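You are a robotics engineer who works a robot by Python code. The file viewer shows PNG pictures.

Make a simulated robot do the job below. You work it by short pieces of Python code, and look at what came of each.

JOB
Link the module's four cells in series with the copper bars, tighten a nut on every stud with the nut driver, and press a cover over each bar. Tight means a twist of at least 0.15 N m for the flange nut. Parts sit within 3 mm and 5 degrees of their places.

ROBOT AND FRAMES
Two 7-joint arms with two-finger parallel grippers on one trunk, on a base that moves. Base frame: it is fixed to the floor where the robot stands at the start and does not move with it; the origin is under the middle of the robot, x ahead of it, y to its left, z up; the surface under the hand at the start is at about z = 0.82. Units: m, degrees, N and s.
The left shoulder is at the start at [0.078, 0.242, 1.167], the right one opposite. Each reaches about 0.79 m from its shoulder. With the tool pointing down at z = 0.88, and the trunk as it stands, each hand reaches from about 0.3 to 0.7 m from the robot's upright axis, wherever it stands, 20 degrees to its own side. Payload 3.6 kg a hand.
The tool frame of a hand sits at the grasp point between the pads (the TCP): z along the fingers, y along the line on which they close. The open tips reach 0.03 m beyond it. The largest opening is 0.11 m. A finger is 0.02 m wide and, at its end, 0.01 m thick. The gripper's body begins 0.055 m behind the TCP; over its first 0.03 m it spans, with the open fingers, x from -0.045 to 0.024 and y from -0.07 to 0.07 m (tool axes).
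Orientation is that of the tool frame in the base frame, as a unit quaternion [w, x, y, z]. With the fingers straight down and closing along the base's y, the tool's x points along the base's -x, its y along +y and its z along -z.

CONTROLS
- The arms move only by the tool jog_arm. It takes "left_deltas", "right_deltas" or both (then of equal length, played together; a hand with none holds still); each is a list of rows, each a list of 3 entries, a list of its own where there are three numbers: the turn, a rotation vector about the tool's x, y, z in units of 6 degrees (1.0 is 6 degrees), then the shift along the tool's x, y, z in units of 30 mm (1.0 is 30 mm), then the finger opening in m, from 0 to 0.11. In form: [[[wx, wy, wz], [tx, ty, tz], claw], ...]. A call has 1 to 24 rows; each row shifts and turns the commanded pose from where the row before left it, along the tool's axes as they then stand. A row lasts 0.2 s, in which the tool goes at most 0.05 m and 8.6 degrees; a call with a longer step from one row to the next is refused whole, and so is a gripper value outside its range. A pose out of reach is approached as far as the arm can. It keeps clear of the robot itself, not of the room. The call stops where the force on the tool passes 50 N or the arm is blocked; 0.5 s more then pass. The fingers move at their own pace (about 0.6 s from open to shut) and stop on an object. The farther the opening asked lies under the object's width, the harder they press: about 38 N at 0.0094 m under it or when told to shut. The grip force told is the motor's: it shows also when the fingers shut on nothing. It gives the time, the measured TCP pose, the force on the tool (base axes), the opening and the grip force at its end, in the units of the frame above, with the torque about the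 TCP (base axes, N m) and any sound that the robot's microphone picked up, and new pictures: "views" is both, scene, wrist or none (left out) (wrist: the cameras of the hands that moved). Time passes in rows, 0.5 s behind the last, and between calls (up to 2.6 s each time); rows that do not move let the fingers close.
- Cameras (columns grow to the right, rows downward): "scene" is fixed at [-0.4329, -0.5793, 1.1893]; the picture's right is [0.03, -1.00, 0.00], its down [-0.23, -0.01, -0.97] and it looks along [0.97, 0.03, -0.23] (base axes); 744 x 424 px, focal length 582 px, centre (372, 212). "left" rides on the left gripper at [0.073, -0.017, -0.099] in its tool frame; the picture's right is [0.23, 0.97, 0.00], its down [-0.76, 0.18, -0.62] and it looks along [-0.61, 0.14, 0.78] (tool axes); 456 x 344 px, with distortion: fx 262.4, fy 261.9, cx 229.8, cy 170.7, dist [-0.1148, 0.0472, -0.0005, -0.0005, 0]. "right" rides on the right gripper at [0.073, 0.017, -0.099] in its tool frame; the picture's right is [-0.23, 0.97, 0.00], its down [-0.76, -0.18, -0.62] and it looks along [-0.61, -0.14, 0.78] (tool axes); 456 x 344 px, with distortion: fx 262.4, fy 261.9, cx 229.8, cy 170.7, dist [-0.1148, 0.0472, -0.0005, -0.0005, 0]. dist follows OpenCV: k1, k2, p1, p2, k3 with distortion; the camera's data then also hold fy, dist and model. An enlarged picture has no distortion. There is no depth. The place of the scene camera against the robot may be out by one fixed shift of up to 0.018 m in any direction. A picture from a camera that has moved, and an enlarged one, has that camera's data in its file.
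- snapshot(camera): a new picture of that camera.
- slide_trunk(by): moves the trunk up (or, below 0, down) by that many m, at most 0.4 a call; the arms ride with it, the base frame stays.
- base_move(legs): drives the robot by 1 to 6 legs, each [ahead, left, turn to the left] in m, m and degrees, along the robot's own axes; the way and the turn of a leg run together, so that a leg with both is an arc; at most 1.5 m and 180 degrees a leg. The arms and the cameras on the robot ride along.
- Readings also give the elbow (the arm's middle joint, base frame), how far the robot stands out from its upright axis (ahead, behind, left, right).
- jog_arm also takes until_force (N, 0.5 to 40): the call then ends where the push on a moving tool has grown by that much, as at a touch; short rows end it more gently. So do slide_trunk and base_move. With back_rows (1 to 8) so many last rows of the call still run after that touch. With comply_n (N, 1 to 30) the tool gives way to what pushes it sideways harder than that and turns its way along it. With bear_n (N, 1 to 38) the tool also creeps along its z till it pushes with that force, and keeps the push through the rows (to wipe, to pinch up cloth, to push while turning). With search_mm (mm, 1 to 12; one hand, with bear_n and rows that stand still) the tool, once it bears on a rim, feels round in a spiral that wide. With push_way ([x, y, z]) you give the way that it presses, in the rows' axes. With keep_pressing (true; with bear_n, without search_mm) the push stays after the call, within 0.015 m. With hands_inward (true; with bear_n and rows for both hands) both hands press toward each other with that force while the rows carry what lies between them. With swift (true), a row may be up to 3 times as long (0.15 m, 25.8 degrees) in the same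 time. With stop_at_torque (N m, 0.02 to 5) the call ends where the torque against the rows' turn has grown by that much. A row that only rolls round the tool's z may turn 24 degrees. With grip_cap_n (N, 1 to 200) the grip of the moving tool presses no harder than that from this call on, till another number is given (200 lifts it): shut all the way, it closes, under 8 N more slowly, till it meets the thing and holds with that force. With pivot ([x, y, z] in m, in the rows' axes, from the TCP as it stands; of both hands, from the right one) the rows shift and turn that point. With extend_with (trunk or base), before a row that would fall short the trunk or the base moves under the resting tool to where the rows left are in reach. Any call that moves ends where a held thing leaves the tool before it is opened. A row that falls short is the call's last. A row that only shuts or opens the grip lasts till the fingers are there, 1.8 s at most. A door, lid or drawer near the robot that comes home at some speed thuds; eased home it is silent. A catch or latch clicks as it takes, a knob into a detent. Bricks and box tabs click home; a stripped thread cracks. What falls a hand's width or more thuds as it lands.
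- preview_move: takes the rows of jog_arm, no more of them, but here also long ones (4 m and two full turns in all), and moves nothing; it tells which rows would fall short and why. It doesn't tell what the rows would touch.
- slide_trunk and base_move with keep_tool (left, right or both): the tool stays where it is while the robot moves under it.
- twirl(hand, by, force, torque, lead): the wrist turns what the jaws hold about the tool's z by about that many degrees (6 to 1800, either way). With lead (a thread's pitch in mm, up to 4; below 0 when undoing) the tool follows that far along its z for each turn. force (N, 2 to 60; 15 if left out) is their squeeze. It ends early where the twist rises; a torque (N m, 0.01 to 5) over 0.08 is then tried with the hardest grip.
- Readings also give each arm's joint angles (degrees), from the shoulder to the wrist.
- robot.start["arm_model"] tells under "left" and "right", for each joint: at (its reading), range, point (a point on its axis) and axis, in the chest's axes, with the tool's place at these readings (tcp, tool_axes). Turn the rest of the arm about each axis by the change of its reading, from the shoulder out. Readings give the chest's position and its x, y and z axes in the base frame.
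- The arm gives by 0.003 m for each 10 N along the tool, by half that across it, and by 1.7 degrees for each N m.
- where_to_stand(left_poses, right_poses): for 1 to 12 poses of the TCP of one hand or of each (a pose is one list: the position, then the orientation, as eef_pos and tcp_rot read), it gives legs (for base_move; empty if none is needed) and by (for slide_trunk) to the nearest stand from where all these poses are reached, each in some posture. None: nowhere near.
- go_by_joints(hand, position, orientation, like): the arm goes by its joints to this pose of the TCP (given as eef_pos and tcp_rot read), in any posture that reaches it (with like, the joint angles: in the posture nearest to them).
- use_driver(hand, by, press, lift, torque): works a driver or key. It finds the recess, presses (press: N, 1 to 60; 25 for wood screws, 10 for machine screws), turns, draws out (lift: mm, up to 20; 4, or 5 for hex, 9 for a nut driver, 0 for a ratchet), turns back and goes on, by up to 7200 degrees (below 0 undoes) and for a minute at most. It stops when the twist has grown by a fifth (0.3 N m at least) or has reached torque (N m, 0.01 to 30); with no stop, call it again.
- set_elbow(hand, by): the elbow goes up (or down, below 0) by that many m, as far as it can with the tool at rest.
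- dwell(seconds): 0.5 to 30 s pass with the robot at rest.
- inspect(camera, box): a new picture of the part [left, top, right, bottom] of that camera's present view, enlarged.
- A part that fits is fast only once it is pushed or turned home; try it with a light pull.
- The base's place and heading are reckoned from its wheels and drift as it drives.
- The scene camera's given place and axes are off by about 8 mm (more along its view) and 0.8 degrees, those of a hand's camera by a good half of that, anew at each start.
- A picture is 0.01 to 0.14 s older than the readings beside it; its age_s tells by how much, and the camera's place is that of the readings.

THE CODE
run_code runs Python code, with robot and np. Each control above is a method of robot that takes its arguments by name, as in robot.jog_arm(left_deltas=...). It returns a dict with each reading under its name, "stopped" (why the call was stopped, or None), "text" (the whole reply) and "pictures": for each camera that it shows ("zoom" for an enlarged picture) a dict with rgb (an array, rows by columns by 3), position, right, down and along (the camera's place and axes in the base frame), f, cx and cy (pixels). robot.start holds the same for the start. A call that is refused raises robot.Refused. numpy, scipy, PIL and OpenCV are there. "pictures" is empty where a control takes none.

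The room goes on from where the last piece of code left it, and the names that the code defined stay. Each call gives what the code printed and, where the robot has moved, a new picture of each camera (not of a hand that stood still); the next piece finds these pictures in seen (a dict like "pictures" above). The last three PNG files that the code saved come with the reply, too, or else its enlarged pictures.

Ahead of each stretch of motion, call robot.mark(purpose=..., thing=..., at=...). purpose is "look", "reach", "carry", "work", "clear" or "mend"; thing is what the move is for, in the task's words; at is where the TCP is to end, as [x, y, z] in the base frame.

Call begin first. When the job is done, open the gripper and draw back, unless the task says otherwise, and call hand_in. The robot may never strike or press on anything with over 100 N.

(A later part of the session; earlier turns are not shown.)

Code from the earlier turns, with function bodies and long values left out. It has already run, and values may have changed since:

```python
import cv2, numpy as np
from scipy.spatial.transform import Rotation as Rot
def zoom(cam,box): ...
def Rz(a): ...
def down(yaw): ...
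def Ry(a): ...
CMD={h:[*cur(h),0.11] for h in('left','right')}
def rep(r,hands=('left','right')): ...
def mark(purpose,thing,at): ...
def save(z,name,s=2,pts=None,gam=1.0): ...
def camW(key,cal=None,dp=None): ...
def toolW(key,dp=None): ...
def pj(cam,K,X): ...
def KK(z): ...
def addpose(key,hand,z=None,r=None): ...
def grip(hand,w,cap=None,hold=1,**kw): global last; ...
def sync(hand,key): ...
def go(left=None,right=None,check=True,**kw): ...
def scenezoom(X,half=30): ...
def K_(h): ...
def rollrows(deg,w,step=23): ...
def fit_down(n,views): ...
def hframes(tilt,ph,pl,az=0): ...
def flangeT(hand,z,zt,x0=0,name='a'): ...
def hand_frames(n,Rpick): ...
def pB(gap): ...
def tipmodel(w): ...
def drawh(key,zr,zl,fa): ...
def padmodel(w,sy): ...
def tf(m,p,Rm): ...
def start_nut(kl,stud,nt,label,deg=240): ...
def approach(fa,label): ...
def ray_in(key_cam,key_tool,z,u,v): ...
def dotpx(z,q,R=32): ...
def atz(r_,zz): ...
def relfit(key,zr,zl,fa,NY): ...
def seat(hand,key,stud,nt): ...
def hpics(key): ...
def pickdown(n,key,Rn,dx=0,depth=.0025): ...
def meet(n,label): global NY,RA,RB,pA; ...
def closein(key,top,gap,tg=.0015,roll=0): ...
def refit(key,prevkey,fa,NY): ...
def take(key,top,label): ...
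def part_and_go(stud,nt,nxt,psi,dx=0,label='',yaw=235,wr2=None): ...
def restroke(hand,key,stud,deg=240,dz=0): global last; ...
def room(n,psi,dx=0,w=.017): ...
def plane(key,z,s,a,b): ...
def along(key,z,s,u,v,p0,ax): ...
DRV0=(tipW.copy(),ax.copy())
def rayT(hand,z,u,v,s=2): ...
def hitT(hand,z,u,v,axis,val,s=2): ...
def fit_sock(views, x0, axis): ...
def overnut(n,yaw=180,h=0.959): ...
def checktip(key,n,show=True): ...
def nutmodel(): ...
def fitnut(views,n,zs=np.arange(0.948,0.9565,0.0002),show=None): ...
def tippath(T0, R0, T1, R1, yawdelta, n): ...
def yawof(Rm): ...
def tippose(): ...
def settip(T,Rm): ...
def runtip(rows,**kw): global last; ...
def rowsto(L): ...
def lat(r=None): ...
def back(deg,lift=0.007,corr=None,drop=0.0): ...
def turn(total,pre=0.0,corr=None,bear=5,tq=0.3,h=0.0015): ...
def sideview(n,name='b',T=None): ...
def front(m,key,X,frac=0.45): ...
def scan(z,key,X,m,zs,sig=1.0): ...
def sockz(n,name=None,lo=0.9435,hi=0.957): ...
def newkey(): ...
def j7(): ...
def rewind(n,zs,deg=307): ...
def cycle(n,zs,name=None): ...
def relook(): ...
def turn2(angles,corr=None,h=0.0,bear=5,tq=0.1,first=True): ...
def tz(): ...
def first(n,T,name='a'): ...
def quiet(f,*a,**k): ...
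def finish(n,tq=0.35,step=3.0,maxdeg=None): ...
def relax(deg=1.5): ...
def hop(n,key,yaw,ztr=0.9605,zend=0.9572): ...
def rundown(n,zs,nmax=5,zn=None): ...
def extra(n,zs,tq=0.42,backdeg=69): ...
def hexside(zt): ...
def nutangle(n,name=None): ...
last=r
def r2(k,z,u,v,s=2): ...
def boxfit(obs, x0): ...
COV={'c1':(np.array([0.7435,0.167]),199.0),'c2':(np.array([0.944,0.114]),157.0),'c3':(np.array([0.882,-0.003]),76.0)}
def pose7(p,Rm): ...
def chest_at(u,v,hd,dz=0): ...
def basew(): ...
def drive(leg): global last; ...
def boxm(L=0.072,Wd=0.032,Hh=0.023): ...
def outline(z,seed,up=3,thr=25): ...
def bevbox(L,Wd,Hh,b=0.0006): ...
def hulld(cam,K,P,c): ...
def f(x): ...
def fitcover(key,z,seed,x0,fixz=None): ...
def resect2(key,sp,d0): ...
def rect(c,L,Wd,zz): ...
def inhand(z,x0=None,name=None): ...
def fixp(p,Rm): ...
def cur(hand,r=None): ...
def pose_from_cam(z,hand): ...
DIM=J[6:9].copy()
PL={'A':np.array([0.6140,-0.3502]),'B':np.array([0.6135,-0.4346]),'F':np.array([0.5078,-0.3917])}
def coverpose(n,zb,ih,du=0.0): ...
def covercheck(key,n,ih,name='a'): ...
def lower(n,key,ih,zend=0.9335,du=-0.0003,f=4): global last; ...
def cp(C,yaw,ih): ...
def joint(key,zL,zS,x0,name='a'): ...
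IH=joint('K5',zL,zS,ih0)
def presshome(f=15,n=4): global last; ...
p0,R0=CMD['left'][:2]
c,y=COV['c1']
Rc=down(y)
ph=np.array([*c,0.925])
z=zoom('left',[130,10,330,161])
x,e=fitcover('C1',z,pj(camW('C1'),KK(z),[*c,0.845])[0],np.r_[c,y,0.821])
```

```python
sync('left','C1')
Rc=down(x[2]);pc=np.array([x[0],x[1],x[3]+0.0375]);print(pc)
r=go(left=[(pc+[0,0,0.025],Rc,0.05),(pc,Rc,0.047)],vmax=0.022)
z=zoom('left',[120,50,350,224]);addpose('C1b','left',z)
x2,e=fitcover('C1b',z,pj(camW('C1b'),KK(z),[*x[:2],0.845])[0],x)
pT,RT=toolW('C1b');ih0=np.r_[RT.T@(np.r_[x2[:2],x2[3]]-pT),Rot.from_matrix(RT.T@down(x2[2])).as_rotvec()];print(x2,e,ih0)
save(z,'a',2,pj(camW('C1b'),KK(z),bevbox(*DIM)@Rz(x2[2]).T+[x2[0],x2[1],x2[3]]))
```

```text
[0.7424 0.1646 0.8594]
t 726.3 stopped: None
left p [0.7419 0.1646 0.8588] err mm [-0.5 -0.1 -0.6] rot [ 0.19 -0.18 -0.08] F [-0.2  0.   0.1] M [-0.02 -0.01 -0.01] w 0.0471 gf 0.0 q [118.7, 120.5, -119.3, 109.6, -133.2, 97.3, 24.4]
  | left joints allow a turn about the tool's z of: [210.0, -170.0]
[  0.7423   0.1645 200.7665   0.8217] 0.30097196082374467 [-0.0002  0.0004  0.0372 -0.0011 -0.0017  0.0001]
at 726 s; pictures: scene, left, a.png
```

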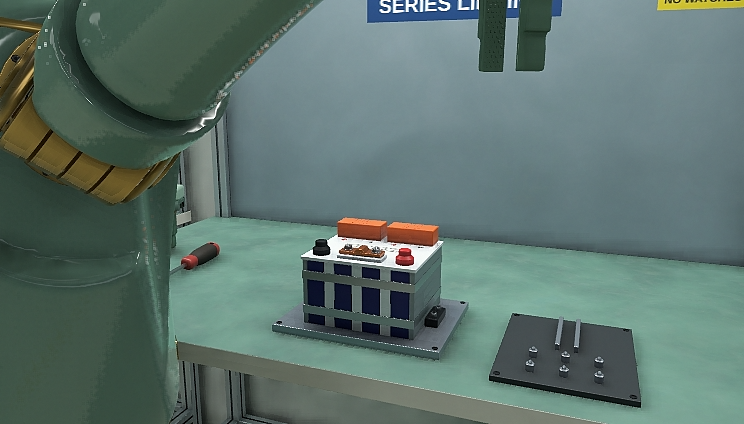

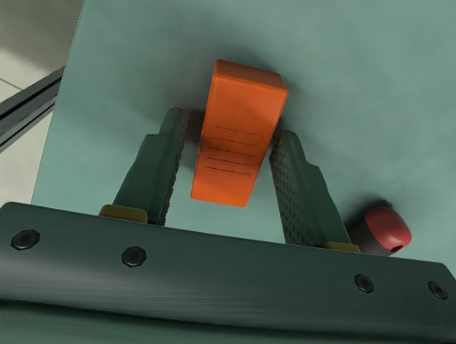

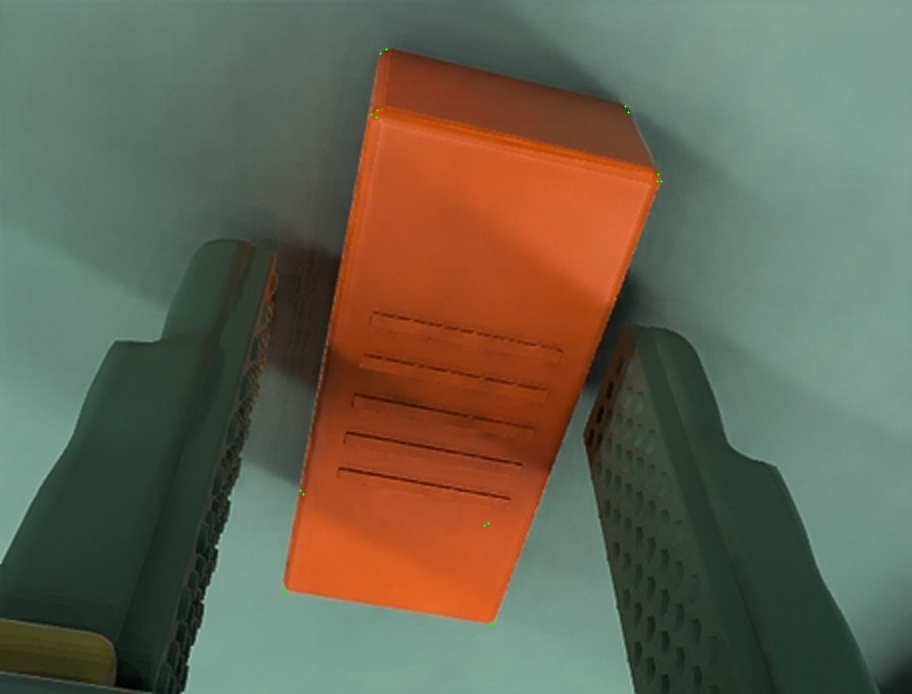

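```python
ih0[1]=0
r=grip('left',0.0,cap=30)
mark('carry','cover',coverpose('F',0.9335,ih0)[0])
r=go(left=[(pc+[0,-0.003,0.07],Rc),cp([0.64,-0.20,0.99],120,ih0),cp([*PL['F'],0.987],89.68,ih0),coverpose('F',0.962,ih0)],blend=0.025)
look_mod2('left','K8',sp=.002)
zL=zoom('left',[130,45,350,221]);zS=scenezoom(np.array([*PL['F'],0.958]),62)
IH=joint('K8',zL,zS,ih0)
pT,RT=toolW('K8');print('cover-plinth',((pT+RT@IH[:3]-[*PL['F'],0.9335])*1000).round(2))
```

```text
t 727.1 stopped: None
left p [0.7422 0.1647 0.8592] err mm [-0.2  0.1 -0.2] rot [ 0.19 -0.18 -0.08] F [-0.2 -0.9  1.2] M [-0.    0.01  0.01] w 0.0323 gf 29.2 q [118.7, 120.5, -119.2, 109.6, -133.1, 97.3, 24.3]
  | left joints allow a turn about the tool's z of: [210.0, -170.0]
t 732.1 stopped: None
left p [ 0.5052 -0.3913  0.9971] err mm [-2.5  0.6 -2.1] rot [-0.03 -0.13 -0.32] F [-0.4  0.1 -0.8] M [-0.02 -0.05 -0.02] w 0.0322 gf 28.7 q [109.0, 16.0, -96.4, 106.0, -113.6, 101.0, 7.9]
  | left joints allow a turn about the tool's z of: [180.0, -190.0]
K8 resect [ 0.506  -0.3909  0.9963] [-0.8  0.7 -1.8] [0.01 0.03 0.01] rms 0.7 n 4
[('p3', [0.02, -0.09], 48), ('p4', [0.04, -0.05], 48), ('m2', [0.01, 0.03], 27), ('m3', [-0.07, 0.15], 28)]
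K8 resect [ 0.506  -0.3909  0.9963] [-0.8  0.7 -1.8] [0.01 0.04 0.01] rms 0.7 n 4
true-cmd [-1.79  0.95 -2.94] read-true [-0.72 -0.37  0.81]
bottom centre mm [-0.35 -0.29 38.27] rot [ 0.2  -0.29  0.05] 316 274 inl 413
cover-plinth [-1.49  1.08 24.52]
at 732 s; pictures: scene, left, a.png, b.png
```

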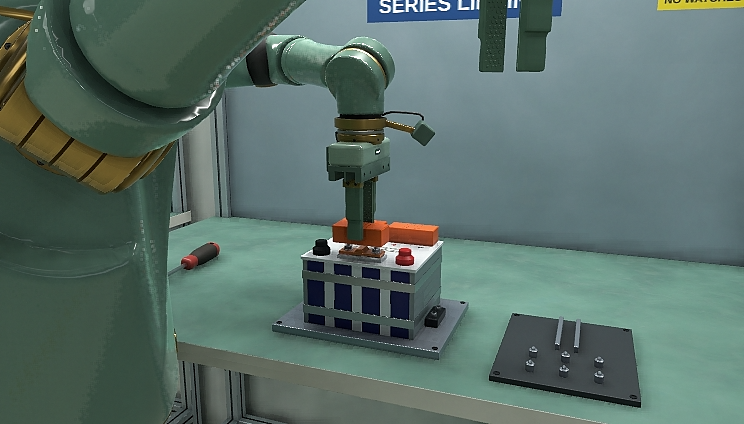

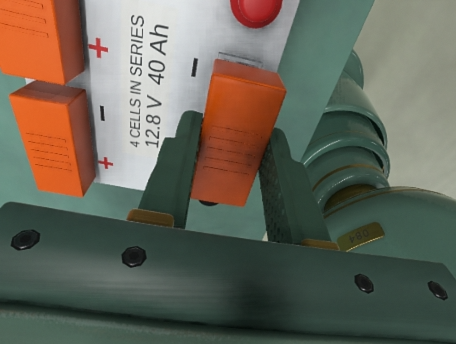

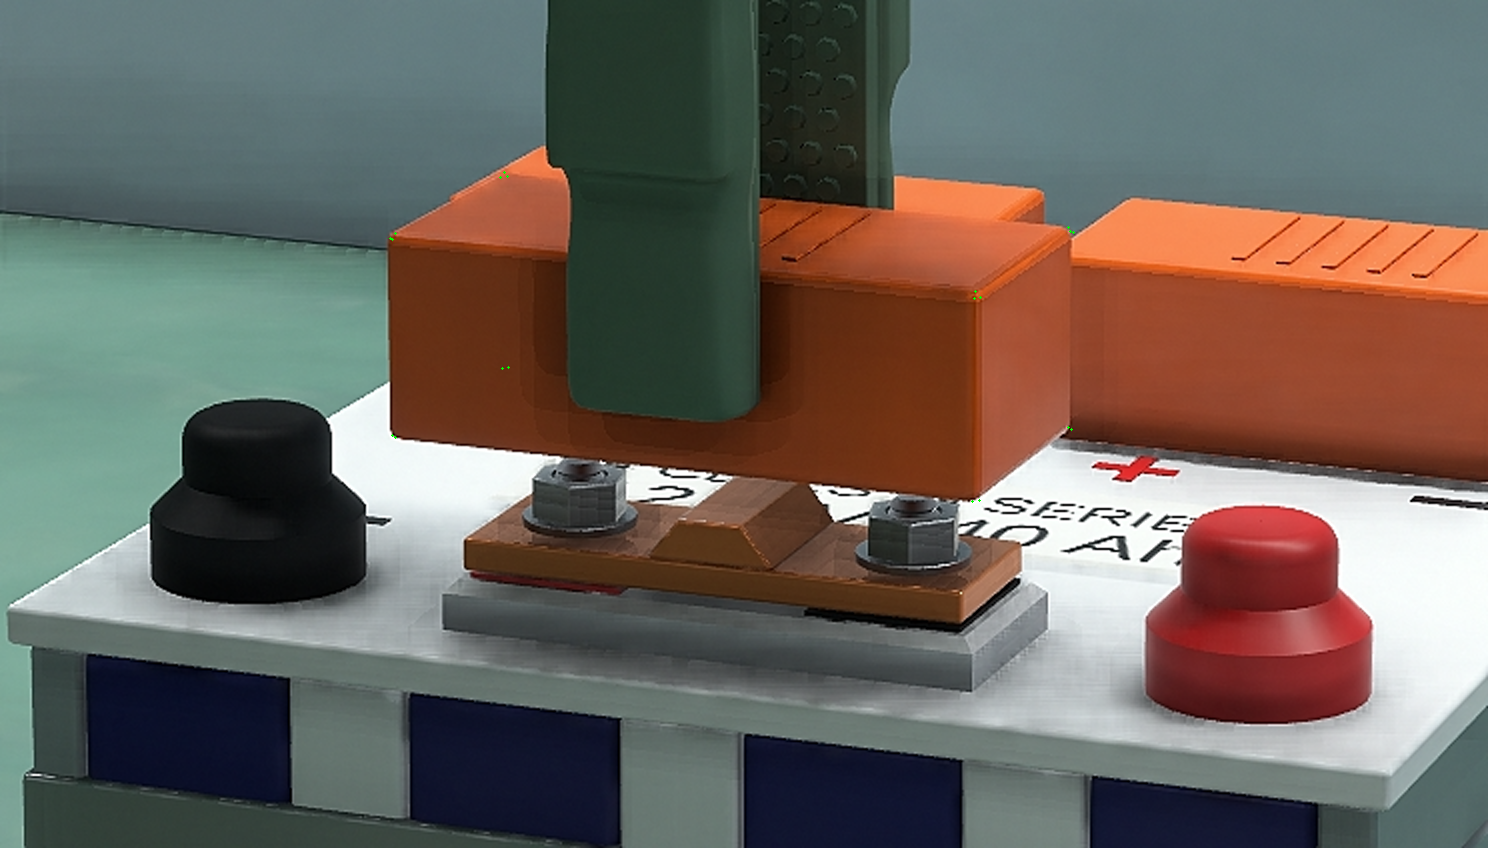

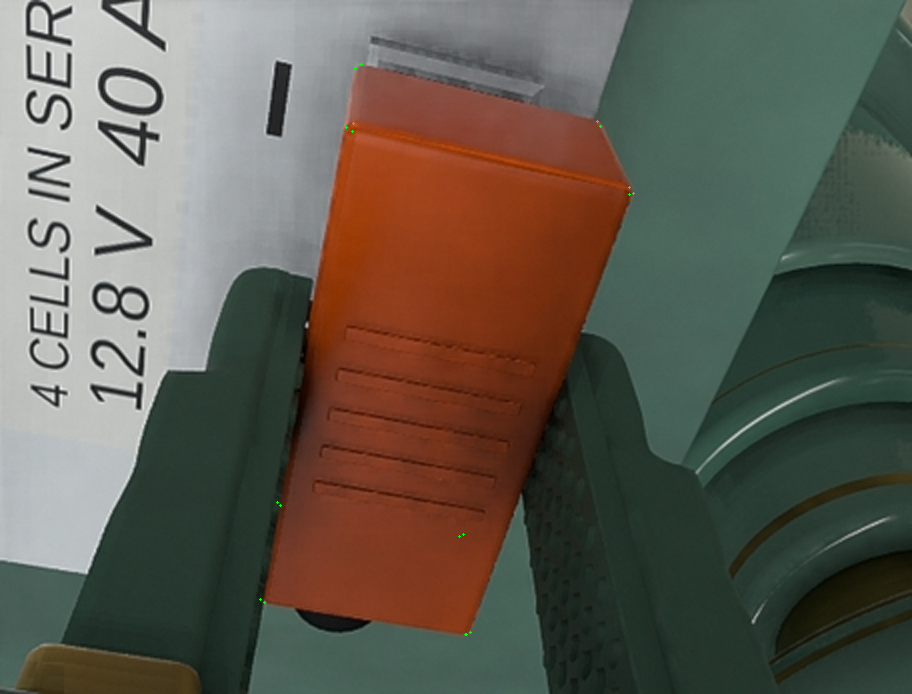

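```python
mark('work','cover',coverpose('F',0.9335,IH)[0])
r=lower('F','K8',IH,du=0.0)
C=covercheck('K9','F',IH)
```

```text
t 734.3 stopped: None
left p [ 0.5075 -0.3917  0.9728] err mm [-0.1  0.2  1. ] rot [ 0.16 -0.38 -0.36] F [-1.1  0.1  0.9] M [-0.05  0.05  0.  ] w 0.0322 gf 28.4 q [106.5, 15.8, -98.0, 105.7, -115.5, 98.8, 8.9]
  | left joints allow a turn about the tool's z of: [180.0, -190.0]
  | heard: snap
K9 resect [ 0.5081 -0.392   0.9724] [ 0.5 -0.   0.3] [ 0.1  -0.09  0.03] rms 0.78 n 4
[('p3', [0.02, -0.09], 48), ('p4', [0.0, -0.11], 48), ('m2', [0.02, 0.06], 27), ('m3', [-0.07, 0.14], 28)]
K9 resect [ 0.5081 -0.392   0.9724] [ 0.5 -0.   0.3] [ 0.1  -0.09  0.03] rms 0.78 n 4
true-cmd [ 0.46 -0.14  0.66] read-true [-0.6   0.34  0.37]
cover - plinth mm [ 0.64 -0.03  0.66] rot [ 0.17 -0.26 -0.13]
at 734 s; pictures: scene, left, a.png
```

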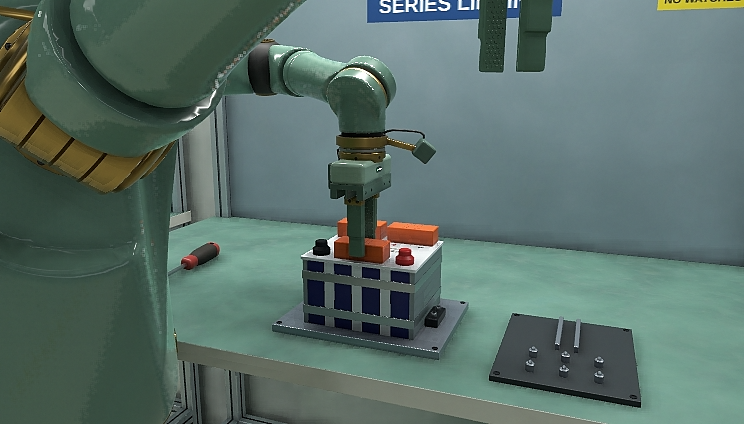

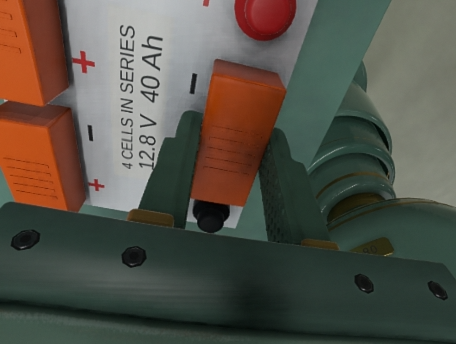

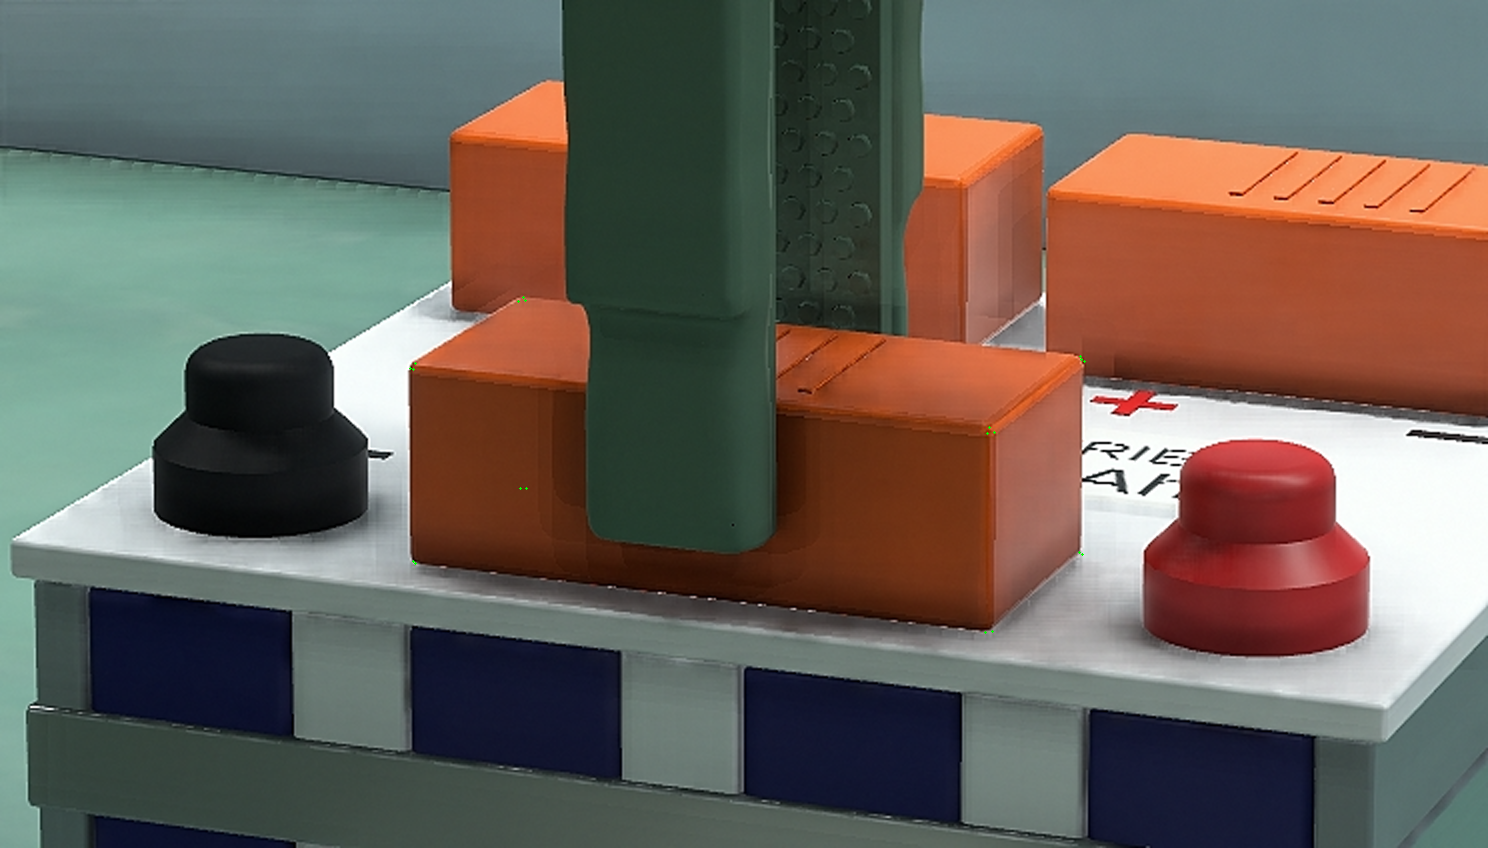

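```python
r=presshome()
p0,R0=CMD['left'][:2]
pe=np.array([0.56,-0.27,1.12])
mark('clear','cover',pe)
r=go(left=[(p0,R0,0.048)],check=False)
r=go(left=[(p0+[0,0,0.07],R0,0.06),(pe,down(95),0.08)],blend=0.03)
zS=scenezoom(np.array([0.56,-0.392,0.945]),80);cs=camW('scene')
P=np.vstack([bevbox(*DIM)@Rz(89.68).T+[*PL[n],0.9340] for n in PL])
save(zS,'a',2,pj(cs,KK(zS),P))
zS2=scenezoom(np.array([0.64,0.03,0.83]),70);save(zS2,'b',1,pj(cs,KK(zS2),[DRV0[0]+DRV0[1]*s_ for s_ in (0,0.12,0.147,0.23)]))
z=zoom('left',[100,0,400,226]);save(z,'c',2)
```

```text
t 735.2 stopped: None
left p [ 0.5073 -0.3916  0.9729] err mm [-0.4  0.2  1.1] rot [ 0.13 -0.22 -0.2 ] F [ 1.8  2.6 16.1] M [0.1  0.04 0.01] w 0.0322 gf 28.5 q [106.5, 15.7, -98.1, 105.4, -115.5, 98.8, 8.7]
  | left joints allow a turn about the tool's z of: [180.0, -190.0]
t 736.9 stopped: None
left p [ 0.5077 -0.3915  0.9732] err mm [0.  0.4 1.4] rot [ 0.13 -0.22 -0.2 ] F [-0.3 -0.6  0.6] M [-0.    0.01  0.01] w 0.048 gf 0.1 q [106.6, 15.9, -98.0, 105.7, -115.5, 98.8, 8.9]
  | left joints allow a turn about the tool's z of: [180.0, -190.0]
t 739.2 stopped: None
left p [ 0.5617 -0.2701  1.1148] err mm [ 1.7 -0.1 -5.2] rot [ 0.16  0.03 -0.22] F [ 0.4 -0.4  0.5] M [ 0.02  0.01 -0.03] w 0.0803 gf 0.0 q [125.0, 40.2, -90.6, 120.7, -102.9, 114.7, -1.3]
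  | left joints allow a turn about the tool's z of: [170.0, -200.0]
at 739 s; pictures: scene, left, a.png, b.png, c.png
```

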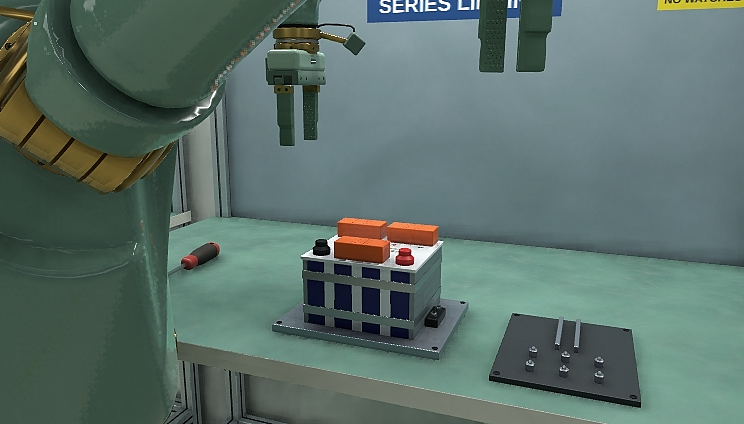

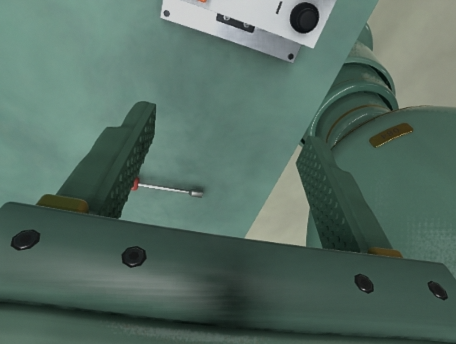

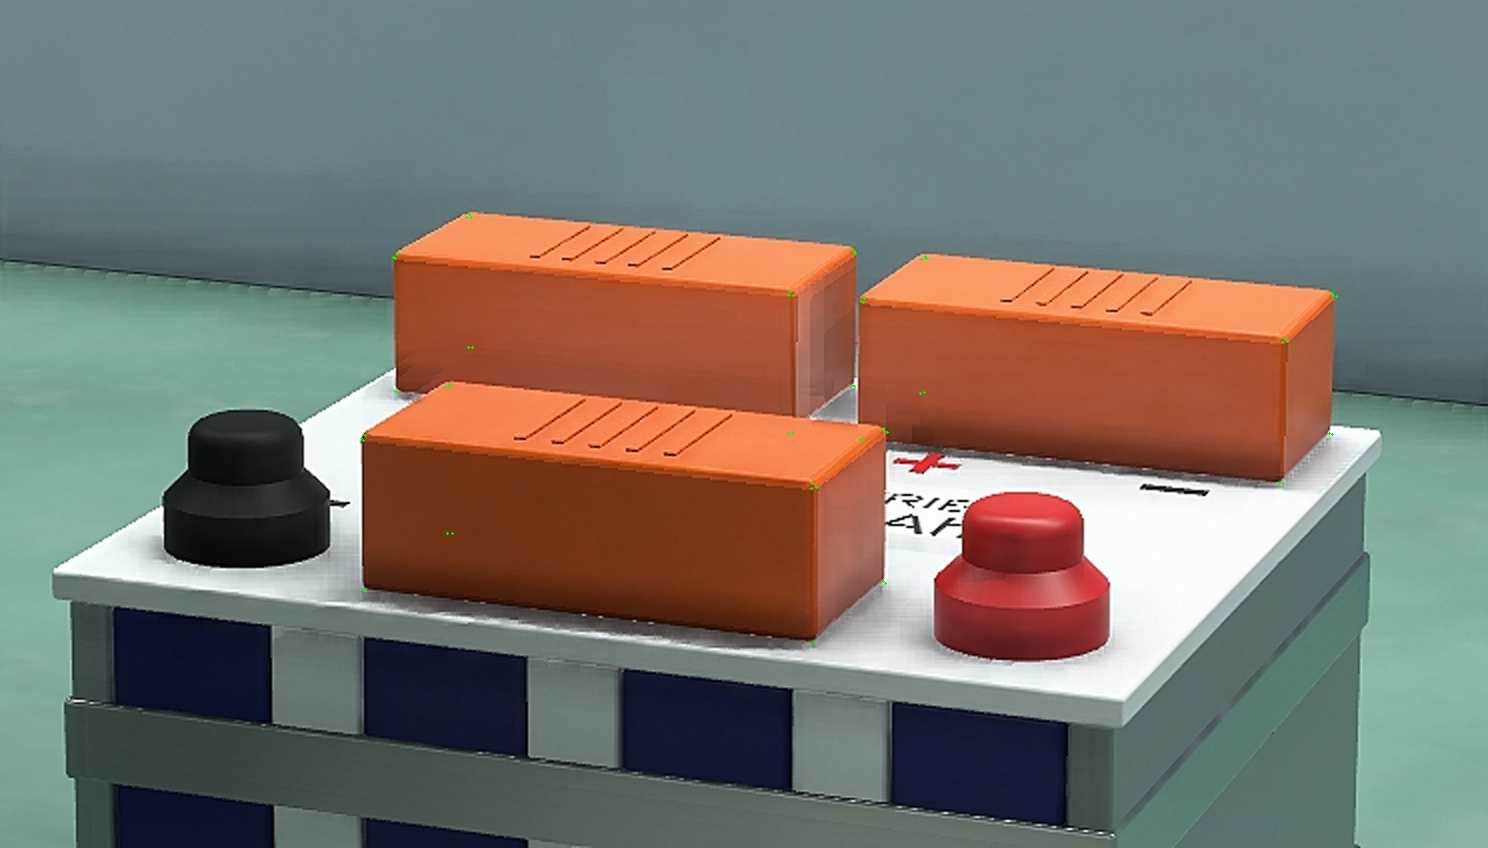

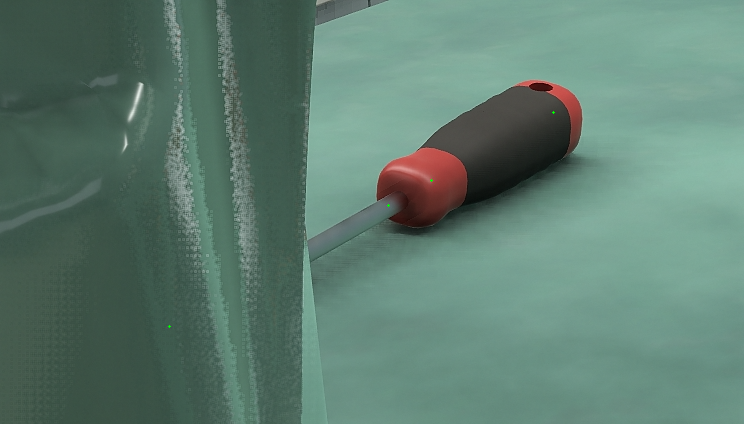

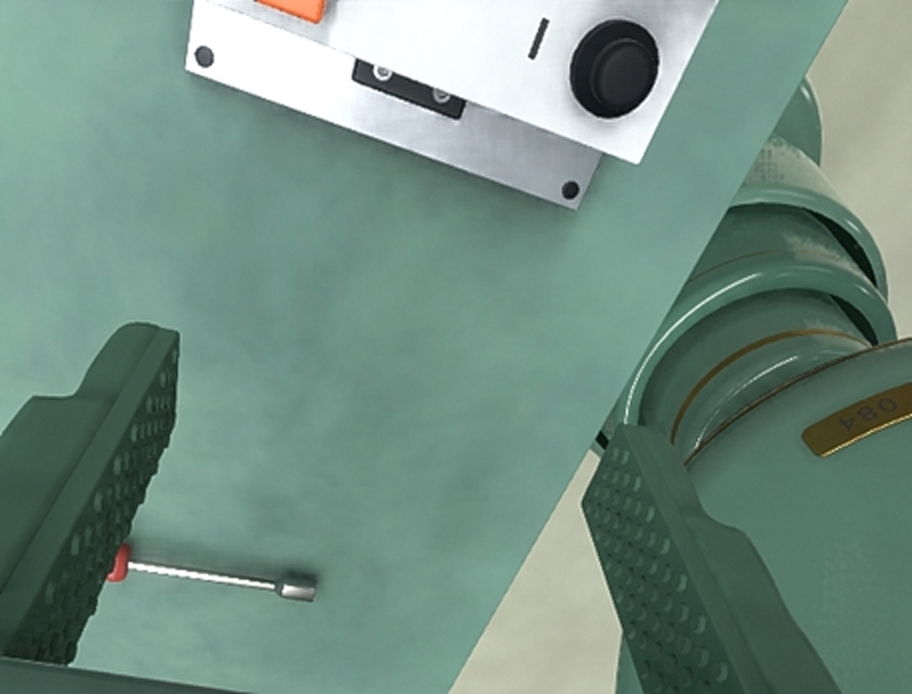

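Request:
hand_in()

```text
Handed in.
```

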